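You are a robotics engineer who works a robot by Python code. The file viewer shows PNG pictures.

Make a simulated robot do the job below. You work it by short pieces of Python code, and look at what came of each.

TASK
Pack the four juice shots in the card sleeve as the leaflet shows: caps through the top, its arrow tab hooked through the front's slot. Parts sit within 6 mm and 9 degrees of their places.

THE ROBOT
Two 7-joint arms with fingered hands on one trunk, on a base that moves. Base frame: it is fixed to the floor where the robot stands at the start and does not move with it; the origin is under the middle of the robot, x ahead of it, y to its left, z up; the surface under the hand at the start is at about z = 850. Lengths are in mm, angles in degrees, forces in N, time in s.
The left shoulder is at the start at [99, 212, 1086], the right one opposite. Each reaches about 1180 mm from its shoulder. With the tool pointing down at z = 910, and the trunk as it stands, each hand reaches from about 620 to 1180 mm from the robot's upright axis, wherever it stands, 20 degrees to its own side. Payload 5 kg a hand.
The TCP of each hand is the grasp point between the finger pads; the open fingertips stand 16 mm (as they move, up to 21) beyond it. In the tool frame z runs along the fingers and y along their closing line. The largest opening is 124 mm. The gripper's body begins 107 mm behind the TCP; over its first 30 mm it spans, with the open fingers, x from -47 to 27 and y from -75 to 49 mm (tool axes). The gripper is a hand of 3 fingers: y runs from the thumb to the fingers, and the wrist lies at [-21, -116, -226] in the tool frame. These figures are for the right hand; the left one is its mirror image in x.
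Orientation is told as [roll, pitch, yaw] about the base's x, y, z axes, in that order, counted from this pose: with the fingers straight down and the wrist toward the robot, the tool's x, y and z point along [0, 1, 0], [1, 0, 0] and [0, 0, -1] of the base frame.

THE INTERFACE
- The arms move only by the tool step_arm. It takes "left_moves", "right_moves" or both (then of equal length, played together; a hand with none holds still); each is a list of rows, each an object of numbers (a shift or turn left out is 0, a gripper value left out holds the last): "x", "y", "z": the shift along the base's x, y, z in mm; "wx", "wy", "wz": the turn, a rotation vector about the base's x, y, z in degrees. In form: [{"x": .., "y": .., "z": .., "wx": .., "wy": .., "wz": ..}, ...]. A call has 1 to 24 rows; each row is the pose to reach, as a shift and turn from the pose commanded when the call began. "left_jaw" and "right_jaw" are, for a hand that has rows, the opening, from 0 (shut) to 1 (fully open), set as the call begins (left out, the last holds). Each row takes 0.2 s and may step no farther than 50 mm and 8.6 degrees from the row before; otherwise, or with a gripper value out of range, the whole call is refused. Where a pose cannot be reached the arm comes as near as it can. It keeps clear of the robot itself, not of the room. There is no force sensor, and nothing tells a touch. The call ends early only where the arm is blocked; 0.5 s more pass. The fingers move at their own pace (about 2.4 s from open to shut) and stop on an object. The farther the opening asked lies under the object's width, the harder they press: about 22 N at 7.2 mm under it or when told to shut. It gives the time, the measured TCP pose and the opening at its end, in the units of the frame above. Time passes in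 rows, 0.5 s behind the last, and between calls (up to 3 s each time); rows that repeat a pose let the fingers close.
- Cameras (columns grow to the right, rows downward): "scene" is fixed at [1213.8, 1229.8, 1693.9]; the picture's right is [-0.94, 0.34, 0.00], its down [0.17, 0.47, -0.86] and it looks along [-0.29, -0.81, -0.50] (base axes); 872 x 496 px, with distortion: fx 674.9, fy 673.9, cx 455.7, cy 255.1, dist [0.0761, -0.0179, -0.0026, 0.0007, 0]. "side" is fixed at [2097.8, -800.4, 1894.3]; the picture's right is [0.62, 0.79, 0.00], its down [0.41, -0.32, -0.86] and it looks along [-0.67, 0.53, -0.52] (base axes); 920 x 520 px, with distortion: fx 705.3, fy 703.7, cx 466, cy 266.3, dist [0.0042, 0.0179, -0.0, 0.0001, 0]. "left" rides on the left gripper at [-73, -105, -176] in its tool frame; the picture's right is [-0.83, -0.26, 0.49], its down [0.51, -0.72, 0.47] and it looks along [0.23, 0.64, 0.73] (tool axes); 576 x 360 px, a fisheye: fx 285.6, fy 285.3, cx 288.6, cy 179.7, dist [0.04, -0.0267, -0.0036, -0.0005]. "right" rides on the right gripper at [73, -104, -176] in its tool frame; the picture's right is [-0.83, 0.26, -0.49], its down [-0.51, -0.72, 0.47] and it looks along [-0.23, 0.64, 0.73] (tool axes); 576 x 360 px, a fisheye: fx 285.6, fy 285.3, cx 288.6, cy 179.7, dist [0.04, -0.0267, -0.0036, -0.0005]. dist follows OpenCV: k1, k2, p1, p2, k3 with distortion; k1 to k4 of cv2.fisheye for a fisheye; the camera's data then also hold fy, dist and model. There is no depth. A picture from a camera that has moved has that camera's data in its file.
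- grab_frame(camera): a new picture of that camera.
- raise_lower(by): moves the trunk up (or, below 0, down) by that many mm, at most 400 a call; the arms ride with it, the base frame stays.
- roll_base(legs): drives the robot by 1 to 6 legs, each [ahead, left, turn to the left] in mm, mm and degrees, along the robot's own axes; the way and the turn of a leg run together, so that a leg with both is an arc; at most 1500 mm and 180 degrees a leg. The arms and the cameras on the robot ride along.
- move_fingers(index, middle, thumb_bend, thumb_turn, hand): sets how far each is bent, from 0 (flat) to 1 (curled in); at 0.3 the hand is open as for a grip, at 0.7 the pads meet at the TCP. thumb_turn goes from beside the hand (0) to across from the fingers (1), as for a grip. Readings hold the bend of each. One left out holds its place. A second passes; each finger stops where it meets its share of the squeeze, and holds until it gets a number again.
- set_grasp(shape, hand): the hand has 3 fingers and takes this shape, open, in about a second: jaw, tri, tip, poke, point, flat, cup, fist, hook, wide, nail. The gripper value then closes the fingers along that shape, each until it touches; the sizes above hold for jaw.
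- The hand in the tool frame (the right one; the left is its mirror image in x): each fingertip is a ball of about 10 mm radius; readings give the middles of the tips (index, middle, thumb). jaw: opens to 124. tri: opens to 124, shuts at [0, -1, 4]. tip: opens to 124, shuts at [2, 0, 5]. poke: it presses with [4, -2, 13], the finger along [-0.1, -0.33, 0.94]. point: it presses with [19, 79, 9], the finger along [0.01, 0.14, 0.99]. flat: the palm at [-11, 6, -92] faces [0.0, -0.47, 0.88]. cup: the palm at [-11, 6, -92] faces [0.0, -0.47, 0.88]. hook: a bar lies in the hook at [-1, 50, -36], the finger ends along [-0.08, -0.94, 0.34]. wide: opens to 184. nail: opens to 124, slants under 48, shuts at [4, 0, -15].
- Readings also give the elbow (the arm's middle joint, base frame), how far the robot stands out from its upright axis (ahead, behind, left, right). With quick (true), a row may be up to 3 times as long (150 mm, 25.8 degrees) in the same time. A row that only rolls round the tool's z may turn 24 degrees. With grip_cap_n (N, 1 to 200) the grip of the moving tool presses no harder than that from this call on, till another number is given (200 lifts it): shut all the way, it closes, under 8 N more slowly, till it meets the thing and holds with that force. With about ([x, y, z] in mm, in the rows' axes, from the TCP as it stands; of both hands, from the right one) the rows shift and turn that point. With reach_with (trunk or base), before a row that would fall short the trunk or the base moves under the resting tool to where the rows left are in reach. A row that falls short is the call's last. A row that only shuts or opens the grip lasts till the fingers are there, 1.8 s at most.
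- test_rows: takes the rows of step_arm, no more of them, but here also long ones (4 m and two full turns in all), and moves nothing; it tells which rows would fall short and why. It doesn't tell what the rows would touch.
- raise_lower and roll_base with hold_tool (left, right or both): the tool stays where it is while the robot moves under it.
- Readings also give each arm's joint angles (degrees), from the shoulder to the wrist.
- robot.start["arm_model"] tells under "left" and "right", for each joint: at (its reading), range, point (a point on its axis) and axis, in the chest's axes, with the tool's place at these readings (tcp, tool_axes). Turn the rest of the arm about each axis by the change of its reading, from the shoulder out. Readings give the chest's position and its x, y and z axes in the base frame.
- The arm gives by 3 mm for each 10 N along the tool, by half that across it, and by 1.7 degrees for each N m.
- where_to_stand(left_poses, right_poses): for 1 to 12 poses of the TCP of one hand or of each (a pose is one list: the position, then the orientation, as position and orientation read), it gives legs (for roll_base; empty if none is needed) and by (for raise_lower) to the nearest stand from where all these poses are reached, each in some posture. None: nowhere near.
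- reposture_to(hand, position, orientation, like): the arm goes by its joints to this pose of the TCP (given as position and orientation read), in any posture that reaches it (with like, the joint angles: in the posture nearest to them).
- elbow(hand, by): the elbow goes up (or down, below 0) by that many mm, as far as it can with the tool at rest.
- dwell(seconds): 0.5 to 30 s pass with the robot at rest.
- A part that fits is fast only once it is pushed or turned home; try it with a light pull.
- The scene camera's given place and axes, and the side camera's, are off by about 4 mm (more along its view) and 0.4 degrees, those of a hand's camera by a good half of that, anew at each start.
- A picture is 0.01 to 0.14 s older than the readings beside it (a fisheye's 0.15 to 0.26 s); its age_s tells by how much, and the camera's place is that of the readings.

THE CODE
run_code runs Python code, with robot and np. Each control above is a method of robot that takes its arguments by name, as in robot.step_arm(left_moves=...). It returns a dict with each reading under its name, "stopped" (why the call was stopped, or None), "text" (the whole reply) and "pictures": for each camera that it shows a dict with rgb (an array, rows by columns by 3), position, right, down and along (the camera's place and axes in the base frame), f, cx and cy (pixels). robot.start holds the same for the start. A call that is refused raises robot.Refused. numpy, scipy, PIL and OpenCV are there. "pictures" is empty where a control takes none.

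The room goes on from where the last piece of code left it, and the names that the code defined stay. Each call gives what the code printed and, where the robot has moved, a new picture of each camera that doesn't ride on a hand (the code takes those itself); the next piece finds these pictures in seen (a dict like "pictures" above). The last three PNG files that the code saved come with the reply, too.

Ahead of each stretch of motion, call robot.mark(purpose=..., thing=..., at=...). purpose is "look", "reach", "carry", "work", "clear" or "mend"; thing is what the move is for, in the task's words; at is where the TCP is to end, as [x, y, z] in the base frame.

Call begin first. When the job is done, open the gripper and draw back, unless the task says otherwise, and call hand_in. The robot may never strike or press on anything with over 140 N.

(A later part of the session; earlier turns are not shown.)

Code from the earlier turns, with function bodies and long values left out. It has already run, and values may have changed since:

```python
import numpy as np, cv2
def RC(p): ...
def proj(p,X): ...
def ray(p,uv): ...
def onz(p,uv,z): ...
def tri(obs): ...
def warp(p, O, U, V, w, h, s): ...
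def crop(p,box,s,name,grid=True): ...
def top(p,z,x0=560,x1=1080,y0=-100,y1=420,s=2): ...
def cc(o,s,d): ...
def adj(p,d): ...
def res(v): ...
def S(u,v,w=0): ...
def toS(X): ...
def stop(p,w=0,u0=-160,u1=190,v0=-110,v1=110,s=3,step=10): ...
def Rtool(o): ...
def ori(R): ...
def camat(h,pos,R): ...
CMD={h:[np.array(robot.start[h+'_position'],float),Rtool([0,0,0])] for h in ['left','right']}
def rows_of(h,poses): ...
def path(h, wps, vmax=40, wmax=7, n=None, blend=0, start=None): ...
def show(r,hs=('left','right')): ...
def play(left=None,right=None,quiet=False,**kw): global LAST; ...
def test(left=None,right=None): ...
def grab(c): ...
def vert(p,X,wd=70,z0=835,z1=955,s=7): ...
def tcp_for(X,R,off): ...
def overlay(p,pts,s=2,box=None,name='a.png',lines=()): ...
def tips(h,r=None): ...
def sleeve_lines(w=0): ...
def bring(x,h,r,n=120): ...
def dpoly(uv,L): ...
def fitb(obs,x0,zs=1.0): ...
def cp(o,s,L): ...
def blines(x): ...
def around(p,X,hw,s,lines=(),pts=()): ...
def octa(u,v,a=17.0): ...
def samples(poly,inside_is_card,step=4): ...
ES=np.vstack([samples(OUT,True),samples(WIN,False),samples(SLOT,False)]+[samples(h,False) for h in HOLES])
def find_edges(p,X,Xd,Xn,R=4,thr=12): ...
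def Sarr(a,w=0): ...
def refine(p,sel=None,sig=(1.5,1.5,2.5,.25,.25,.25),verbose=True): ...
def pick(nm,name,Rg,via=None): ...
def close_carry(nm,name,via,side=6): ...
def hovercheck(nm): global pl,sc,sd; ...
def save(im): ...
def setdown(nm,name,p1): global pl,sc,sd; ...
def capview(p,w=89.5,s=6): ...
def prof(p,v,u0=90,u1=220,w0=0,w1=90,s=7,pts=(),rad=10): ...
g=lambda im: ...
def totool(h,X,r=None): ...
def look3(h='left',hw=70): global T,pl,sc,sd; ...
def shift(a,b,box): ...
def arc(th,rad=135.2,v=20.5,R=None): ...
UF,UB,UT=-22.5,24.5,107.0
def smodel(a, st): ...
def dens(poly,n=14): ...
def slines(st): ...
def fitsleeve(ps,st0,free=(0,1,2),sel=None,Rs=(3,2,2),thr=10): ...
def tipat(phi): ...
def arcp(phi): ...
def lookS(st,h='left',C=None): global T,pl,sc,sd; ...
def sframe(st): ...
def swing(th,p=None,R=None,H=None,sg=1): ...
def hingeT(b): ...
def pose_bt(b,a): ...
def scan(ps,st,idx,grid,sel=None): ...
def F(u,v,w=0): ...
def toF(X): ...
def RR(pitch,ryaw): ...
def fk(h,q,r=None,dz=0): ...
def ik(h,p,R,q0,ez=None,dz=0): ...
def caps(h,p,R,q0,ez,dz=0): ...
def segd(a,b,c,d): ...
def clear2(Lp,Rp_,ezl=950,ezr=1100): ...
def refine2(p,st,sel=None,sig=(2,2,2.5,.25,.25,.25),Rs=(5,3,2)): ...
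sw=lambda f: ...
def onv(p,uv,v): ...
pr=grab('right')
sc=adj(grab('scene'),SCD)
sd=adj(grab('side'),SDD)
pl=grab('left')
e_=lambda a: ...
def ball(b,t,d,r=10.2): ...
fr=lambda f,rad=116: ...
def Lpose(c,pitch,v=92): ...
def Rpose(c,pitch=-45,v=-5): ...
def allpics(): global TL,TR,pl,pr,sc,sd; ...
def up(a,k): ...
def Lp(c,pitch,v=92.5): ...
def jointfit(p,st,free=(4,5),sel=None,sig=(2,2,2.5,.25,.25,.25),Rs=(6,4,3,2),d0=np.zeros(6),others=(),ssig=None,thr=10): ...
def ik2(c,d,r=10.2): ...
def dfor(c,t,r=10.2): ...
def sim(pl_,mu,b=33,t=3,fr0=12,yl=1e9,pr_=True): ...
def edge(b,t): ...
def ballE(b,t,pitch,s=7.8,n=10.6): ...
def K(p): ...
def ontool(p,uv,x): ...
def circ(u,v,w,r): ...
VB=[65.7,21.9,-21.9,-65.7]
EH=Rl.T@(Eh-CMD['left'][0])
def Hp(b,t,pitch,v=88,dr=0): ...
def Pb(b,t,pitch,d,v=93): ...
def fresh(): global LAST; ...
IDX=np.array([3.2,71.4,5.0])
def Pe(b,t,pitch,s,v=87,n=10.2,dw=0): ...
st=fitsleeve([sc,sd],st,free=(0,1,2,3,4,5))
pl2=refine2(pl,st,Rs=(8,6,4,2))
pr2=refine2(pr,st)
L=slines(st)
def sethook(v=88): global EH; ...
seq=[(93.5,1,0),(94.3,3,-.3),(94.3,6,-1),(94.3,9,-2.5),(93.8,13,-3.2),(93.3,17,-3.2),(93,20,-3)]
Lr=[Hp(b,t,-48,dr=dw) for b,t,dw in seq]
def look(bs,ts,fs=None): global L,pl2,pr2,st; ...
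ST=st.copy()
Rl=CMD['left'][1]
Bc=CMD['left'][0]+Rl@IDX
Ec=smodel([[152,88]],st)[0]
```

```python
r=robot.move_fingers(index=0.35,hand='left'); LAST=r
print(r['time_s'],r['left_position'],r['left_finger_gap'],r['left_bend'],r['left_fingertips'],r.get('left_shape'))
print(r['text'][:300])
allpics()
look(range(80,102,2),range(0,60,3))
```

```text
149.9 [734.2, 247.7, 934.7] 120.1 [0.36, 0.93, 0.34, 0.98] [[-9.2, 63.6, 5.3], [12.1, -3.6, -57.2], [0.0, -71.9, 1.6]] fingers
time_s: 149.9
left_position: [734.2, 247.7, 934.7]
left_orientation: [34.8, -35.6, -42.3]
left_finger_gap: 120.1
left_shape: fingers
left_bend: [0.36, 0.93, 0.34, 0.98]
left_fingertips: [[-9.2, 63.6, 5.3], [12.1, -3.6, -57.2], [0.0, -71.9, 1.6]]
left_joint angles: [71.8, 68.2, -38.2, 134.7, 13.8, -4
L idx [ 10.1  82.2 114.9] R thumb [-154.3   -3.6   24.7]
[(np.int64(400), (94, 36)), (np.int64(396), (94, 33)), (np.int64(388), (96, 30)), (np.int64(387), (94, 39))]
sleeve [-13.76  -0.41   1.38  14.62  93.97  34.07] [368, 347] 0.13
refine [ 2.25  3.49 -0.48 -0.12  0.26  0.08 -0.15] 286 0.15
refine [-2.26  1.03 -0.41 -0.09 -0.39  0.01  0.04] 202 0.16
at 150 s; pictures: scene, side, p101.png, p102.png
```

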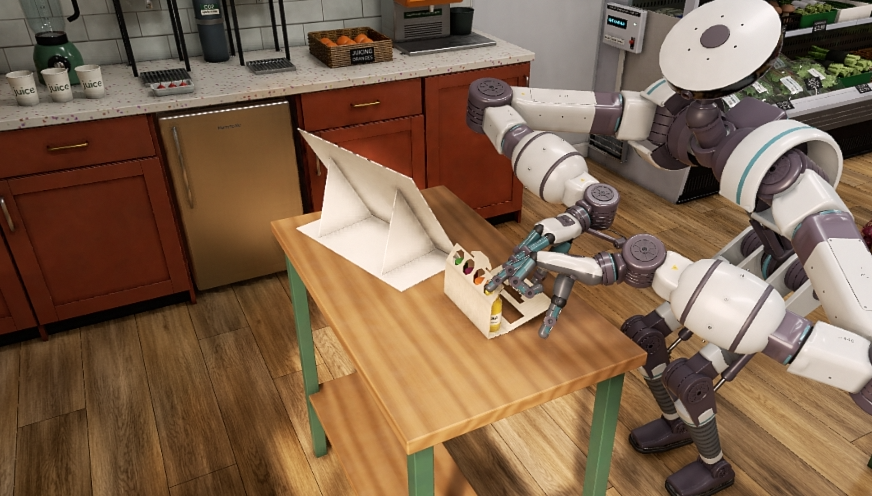

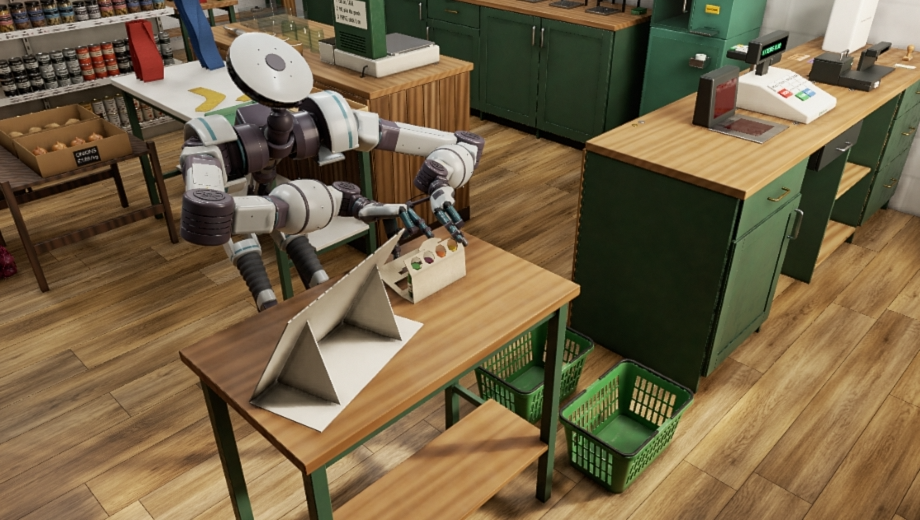

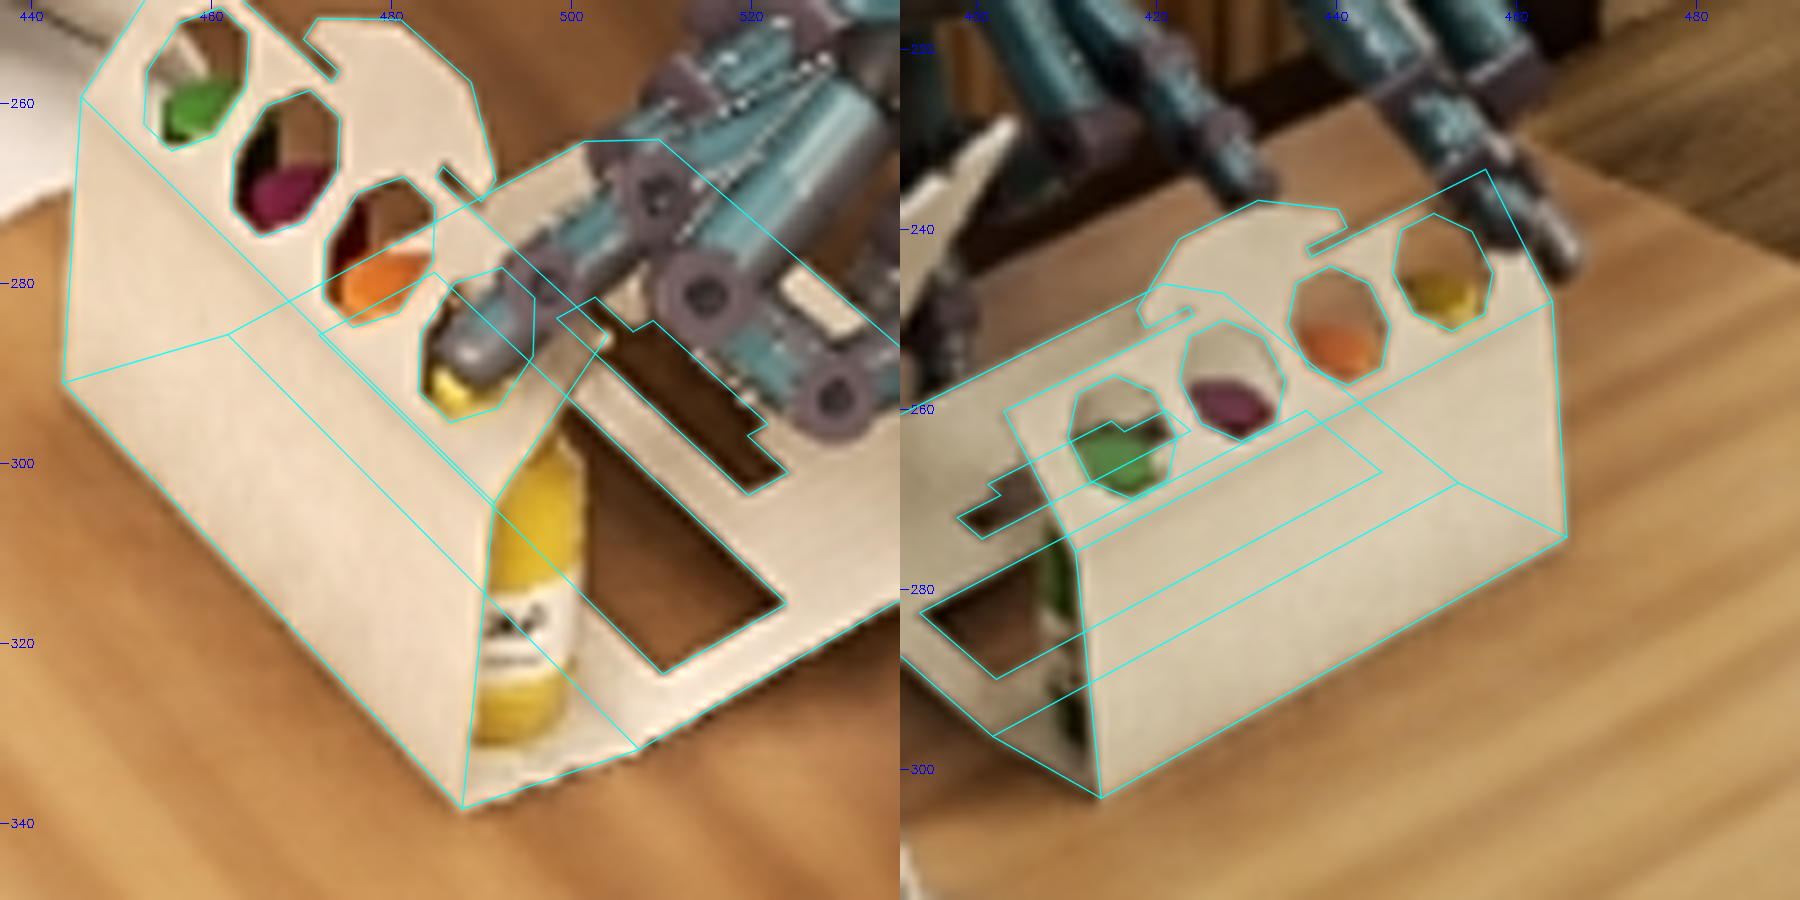

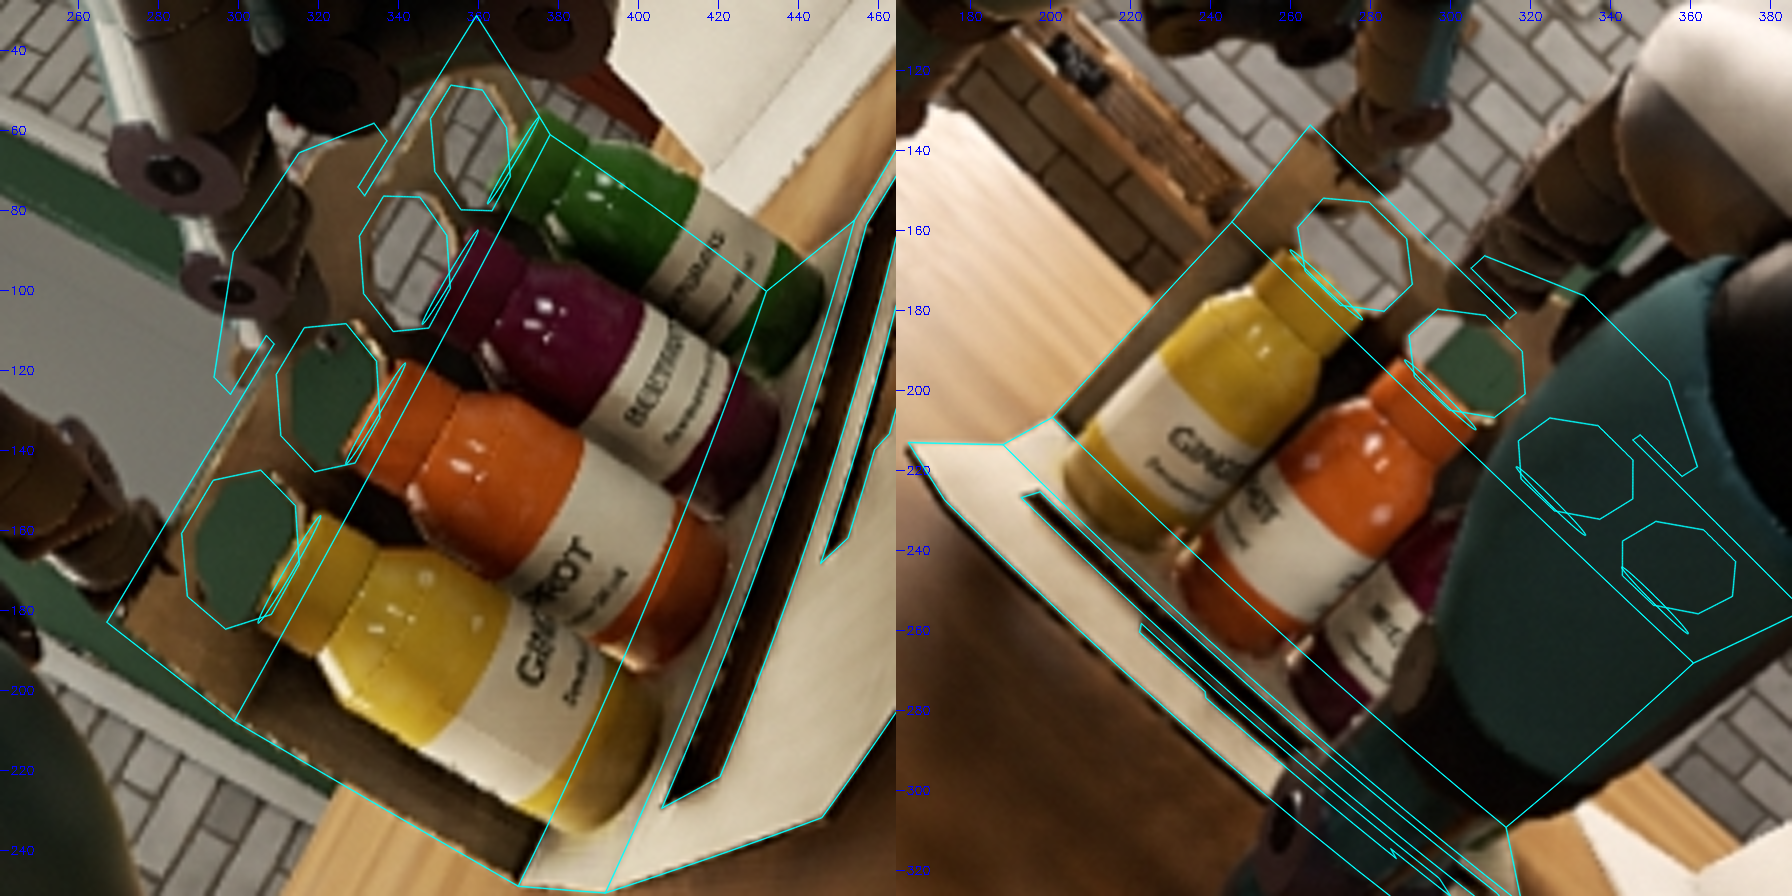

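```python
allpics()
st=fitsleeve([sc,sd],st,free=(0,1,2,3,4,5)); pl2=refine2(pl,st,Rs=(8,6,4,2)); pr2=refine2(pr,st)
ST=st.copy(); O_,U_,V_=sframe(ST)
Rl=CMD['left'][1]; IDX=np.array([-6.3,63.5,7.4]); Bc=CMD['left'][0]+Rl@IDX
print('cmd ball',toF(Bc).round(1),'edge',edge(st[4],st[5]).round(1), 'err',(np.array(LAST['left_position'])-CMD['left'][0]).round(1))
Ec=smodel([[152,88]],st)[0]
save(np.hstack([around(sc,Ec,25,18,pts=[Bc]),around(sd,Ec,25,18,pts=[Bc])]))
save(np.hstack([g(around(pl2,Ec,40,11,pts=[Bc])),g(around(pr2,Ec,40,11,pts=[Bc]))]))
```

```text
L idx [ 10.1  82.2 114.9] R thumb [-154.3   -3.6   24.7]
sleeve [-13.91  -0.49   1.46  14.57  94.12  35.36] [365, 347] 0.13
refine [ 3.03  4.16  0.4  -0.08  0.28  0.06 -0.13] 289 0.13
refine [-1.64  1.   -1.49 -0.11 -0.31 -0.03  0.08] 198 0.15
cmd ball [ 13.7  84.  113.3] edge [-10. 117.] err [0.2 0.4 1.3]
at 152 s; pictures: p103.png, p104.png
```

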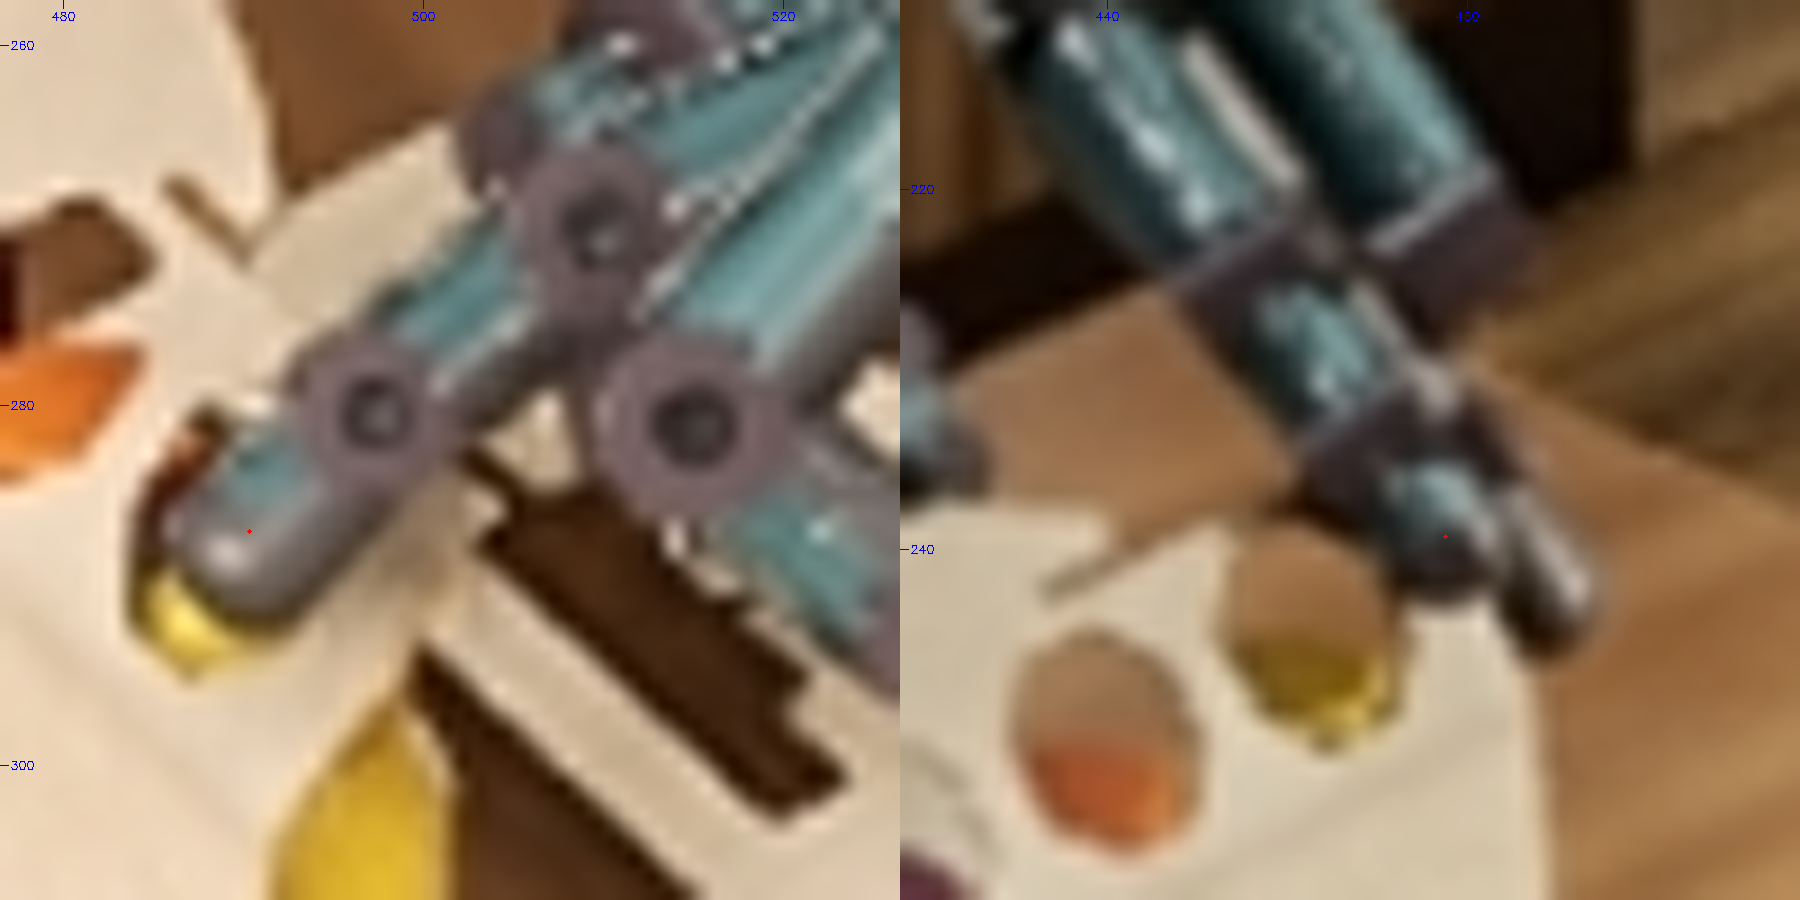

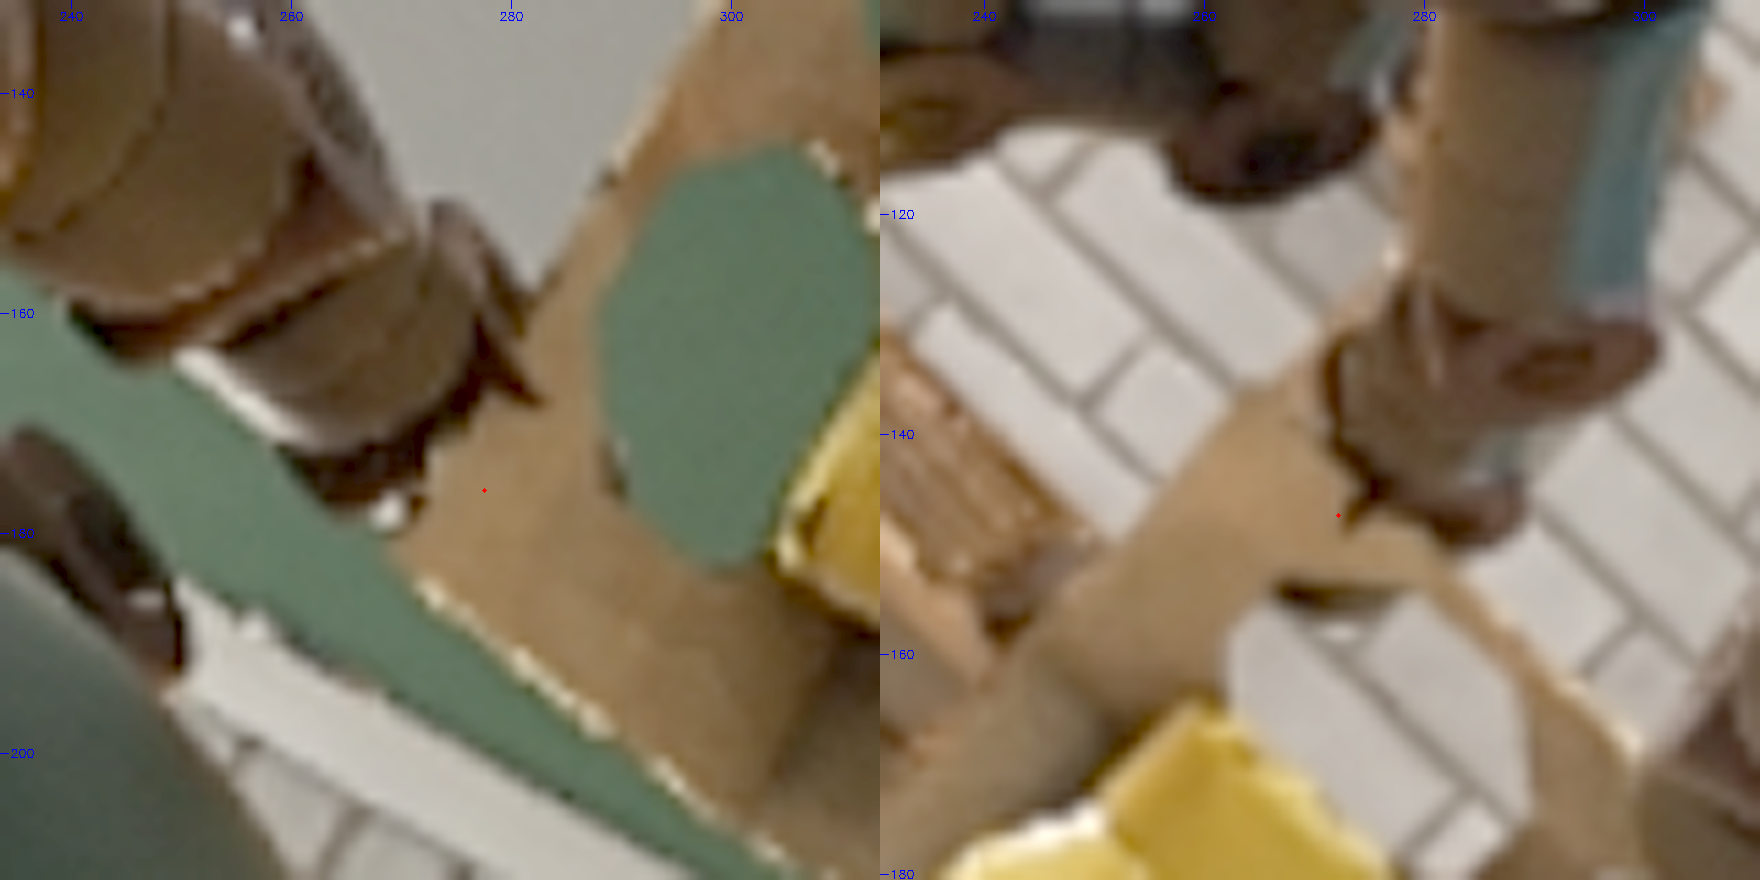

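```python
IDX=np.array([-6.3,63.3,7.4])
def Pe(b,t,pitch,s,v=92.5,n=10.0,dw=0): return Lpose(ballE(b,t,pitch-6,s=s,n=n)+[0,dw],pitch,v)
print((toF(Pe(94.1,35.4,-48,21.5,84.2)[0])-toF(CMD['left'][0])).round(1))
Lr=[Pe(94,34.3,-48,18.5,86),Pe(94,33,-48,13.5,88.5),Pe(94,32.5,-48,9,91),Pe(94,34,-48,7,92.5),Pe(94,38,-48,7.5),Pe(94,43,-48,8),Pe(94,48,-48,8.5),Pb(93.8,53,-46,35.5,92.5),Pb(93.6,57.5,-43,34.1,92.5),Pb(93.4,61,-40,32.9,92.5),Pb(93.3,63,-38,32.2,92.5)]
print([toF(p+R@IDX).round(1).tolist() for p,R in Lr])
print('thumb',[round(toF(p+R@[0,-72,2])[2]) for p,R in Lr],[clear2(P,CMD['right'])[0][0] for P in Lr[3::2]])
robot.mark(purpose='work',thing='top of the card sleeve',at=[float(x) for x in Lr[-1][0]])
play(left=Lr)
allpics()
look(range(84,112,2),range(15,80,3))
```

```text
[-0.5  0.2 -0.5]
[[11.7, 86.0, 114.8], [8.5, 88.5, 118.4], [5.1, 91.0, 121.3], [2.6, 92.5, 121.7], [0.6, 92.5, 119.4], [-1.8, 92.5, 116.4], [-4.0, 92.5, 113.1], [-5.1, 92.5, 110.3], [-5.6, 92.5, 107.7], [-5.7, 92.5, 105.8], [-5.6, 92.5, 104.6]]
thumb [43, 47, 50, 50, 48, 45, 42, 41, 43, 45, 47] [(60, 'palm', 'palm'), (57, 'palm', 'palm'), (57, 'palm', 'palm'), (60, 'palm', 'palm')]
t 155.2 stopped None
  left [708.6, 252.4, 932.3] [26.0, -28.6, -37.3] gap 121.8 err [-0.7  0.2  0.6] j [76.8, 70.6, -38.7, 135.8, 30.1, -52.8, 30.7] tips [[-6.8, 63.9, 5.5], [12.1, -3.6, -57.2], [0.0, -71.9, 1.6]]
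L idx [ -7.2  92.2 106.9] R thumb [-153.8   -3.1   24.8]
[(np.int64(416), (98, 42)), (np.int64(411), (98, 45)), (np.int64(403), (96, 48)), (np.int64(402), (98, 48))]
sleeve [-14.29  -0.57   1.49  14.67  97.07  46.51] [378, 364] 0.13
refine [ 2.92  4.58  1.99 -0.34  0.22 -0.25 -0.17] 280 0.18
refine [-2.15  1.18 -0.31 -0.02 -0.4   0.01  0.03] 194 0.12
at 155 s; pictures: scene, side, p105.png, p106.png
```

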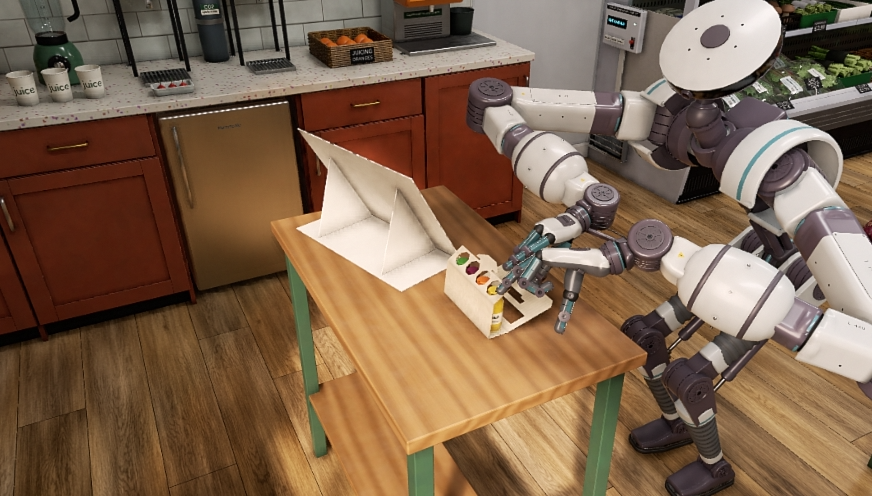

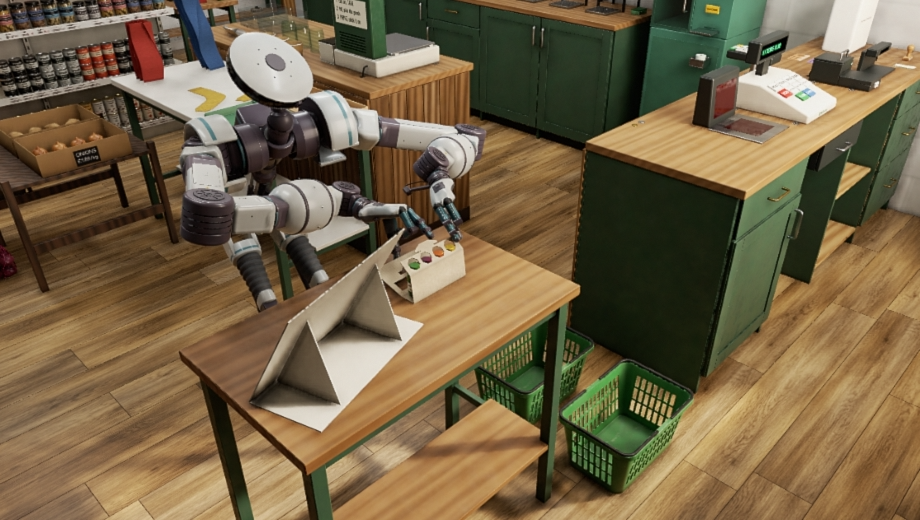

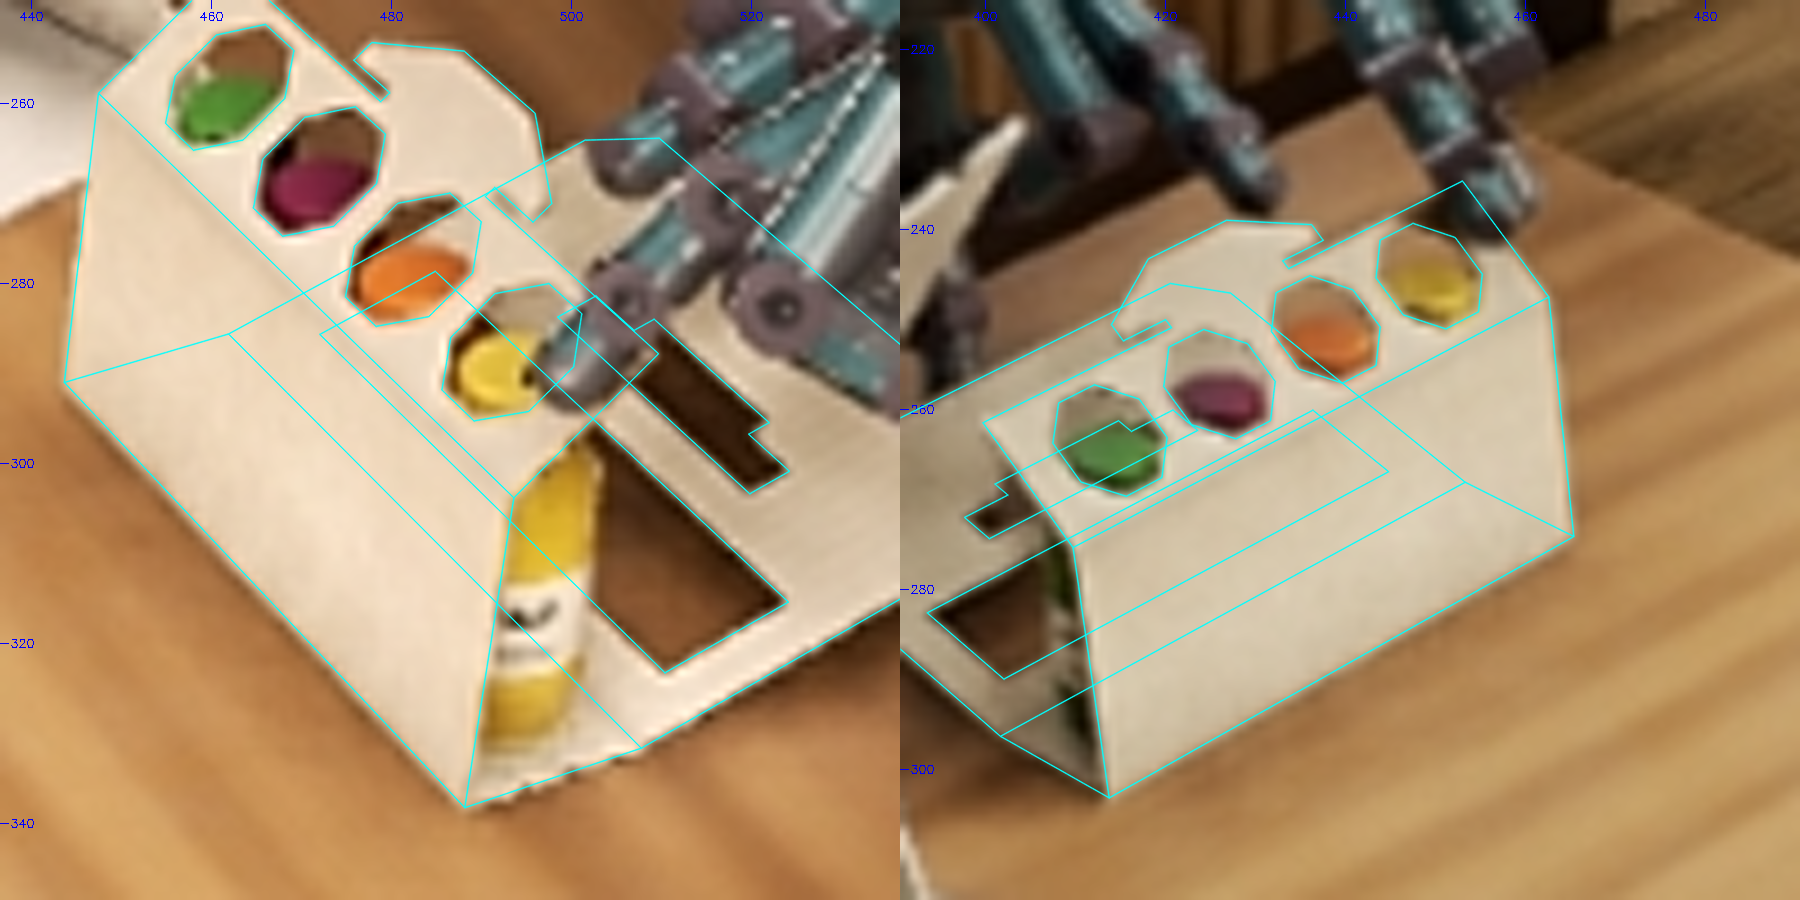

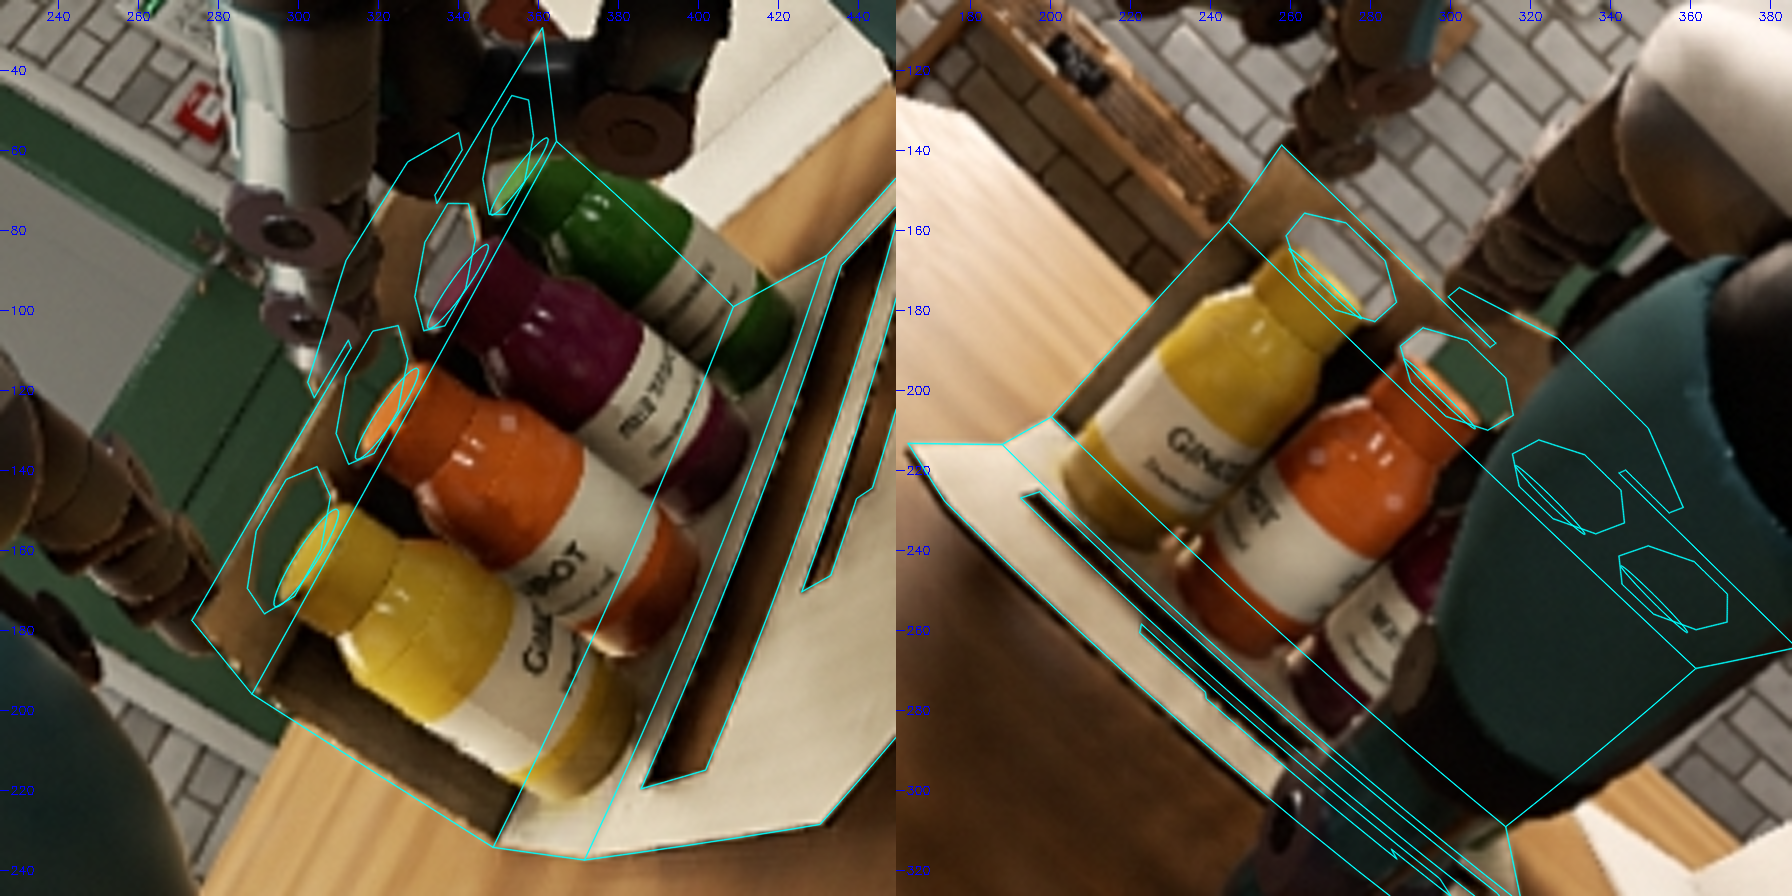

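```python
allpics()
st=fitsleeve([sc,sd],st,free=(0,1,2,3,4,5)); pl2=refine2(pl,st,Rs=(8,6,4,2)); pr2=refine2(pr,st)
ST=st.copy(); O_,U_,V_=sframe(ST)
Rl=CMD['left'][1]; Bc=CMD['left'][0]+Rl@IDX
def dp(c,b,t):
    q=np.array(c)-np.array([UB,0])-82.5*e_(b); return round(q@e_(b+t),1),round(q@e_(b+t-90),1)
print('cmd ball',toF(Bc).round(1),'edge',edge(st[4],st[5]).round(1), 'd,p',dp(toF(Bc)[[0,2]],st[4],st[5]))
Ec=smodel([[152,88]],st)[0]
save(np.hstack([around(sc,Ec,25,18,pts=[Bc]),around(sd,Ec,25,18,pts=[Bc])]))
save(np.hstack([g(around(pl2,Ec,40,11,pts=[Bc])),g(around(pr2,Ec,40,11,pts=[Bc]))]))
```

```text
L idx [ -7.2  92.2 106.9] R thumb [-153.8   -3.1   24.8]
sleeve [-14.29  -0.51   1.47  14.72  95.99  47.2 ] [377, 364] 0.13
refine [ 0.13  2.73 -1.06 -0.05  0.08  0.05 -0.15] 268 0.14
refine [-1.84  0.84 -0.66  0.   -0.35 -0.01  0.06] 195 0.07
cmd ball [ -5.2  92.5 104.6] edge [-20.1 109. ] d,p (np.float64(30.4), np.float64(5.4))
at 158 s; pictures: p107.png, p108.png
```

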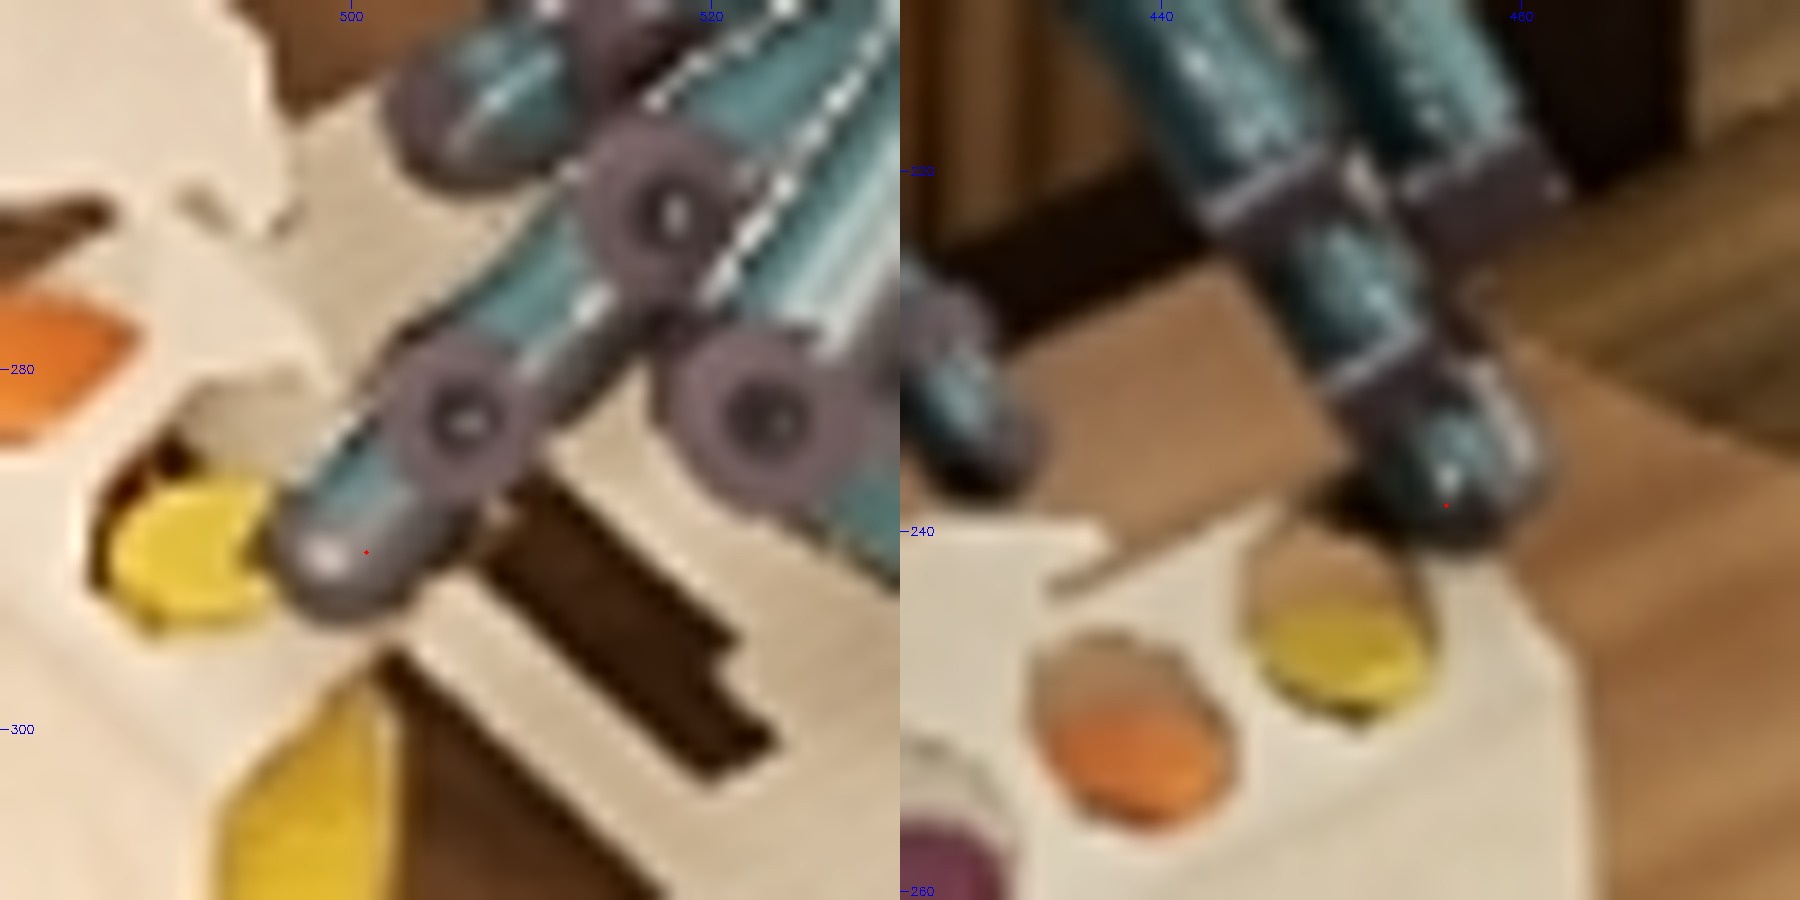

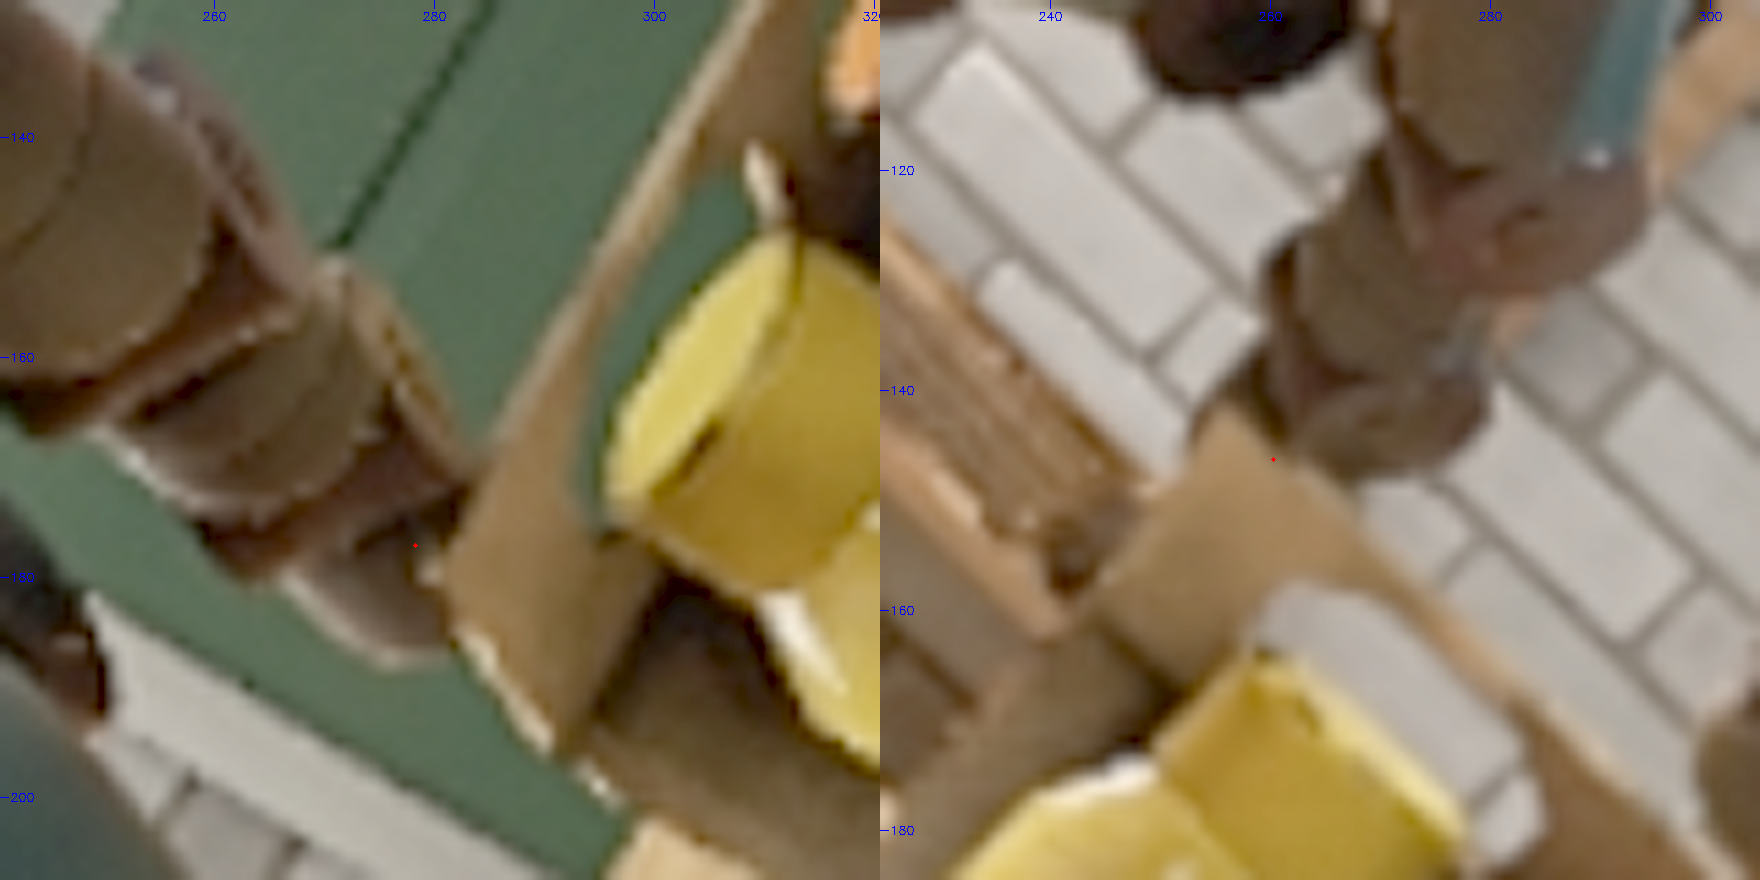

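```python
X,e=tri([(pl2,(277.0,179.0)),(sd,(456.3,237.3)),(sc,(500.0,290.0))]); print('ball',toF(X).round(1),e,'tool',(Rl.T@(X-CMD['left'][0])).round(1), dp(toF(X)[[0,2]],st[4],st[5]))
r=robot.dwell(seconds=0.5); LAST=r
print(r['left_position'],CMD['left'][0].round(1),r['left_orientation'],r['left_bend'],r['left_fingertips'][0])
print(toF(tips('left')[0]).round(1))
L=slines(st)
save(np.hstack([around(pl2,F(0,40,80),75,6,lines=L,pts=[X]),around(pr2,F(0,40,80),64,7,lines=L,pts=[X])[:900]]) if False else around(pl2,F(0,40,80),75,6,lines=L,pts=[X]))
save(around(pr2,F(0,40,80),64,7,lines=L,pts=[X]))
```

```text
ball [ -4.   94.  106.3] [array([-1.4, -1.3]), array([0.3, 0.7]), array([0.8, 0. ])] tool [-3.9 63.9  6.9] (np.float64(30.5), np.float64(7.5))
[708.9, 252.7, 931.9] [709.3 252.2 931.7] [26.1, -28.6, -37.3] [0.35, 0.93, 0.34, 0.98] [-7.1, 65.3, 4.3]
[ -6.5  91.4 108. ]
at 160 s; pictures: scene, side, p109.png, p110.png
```

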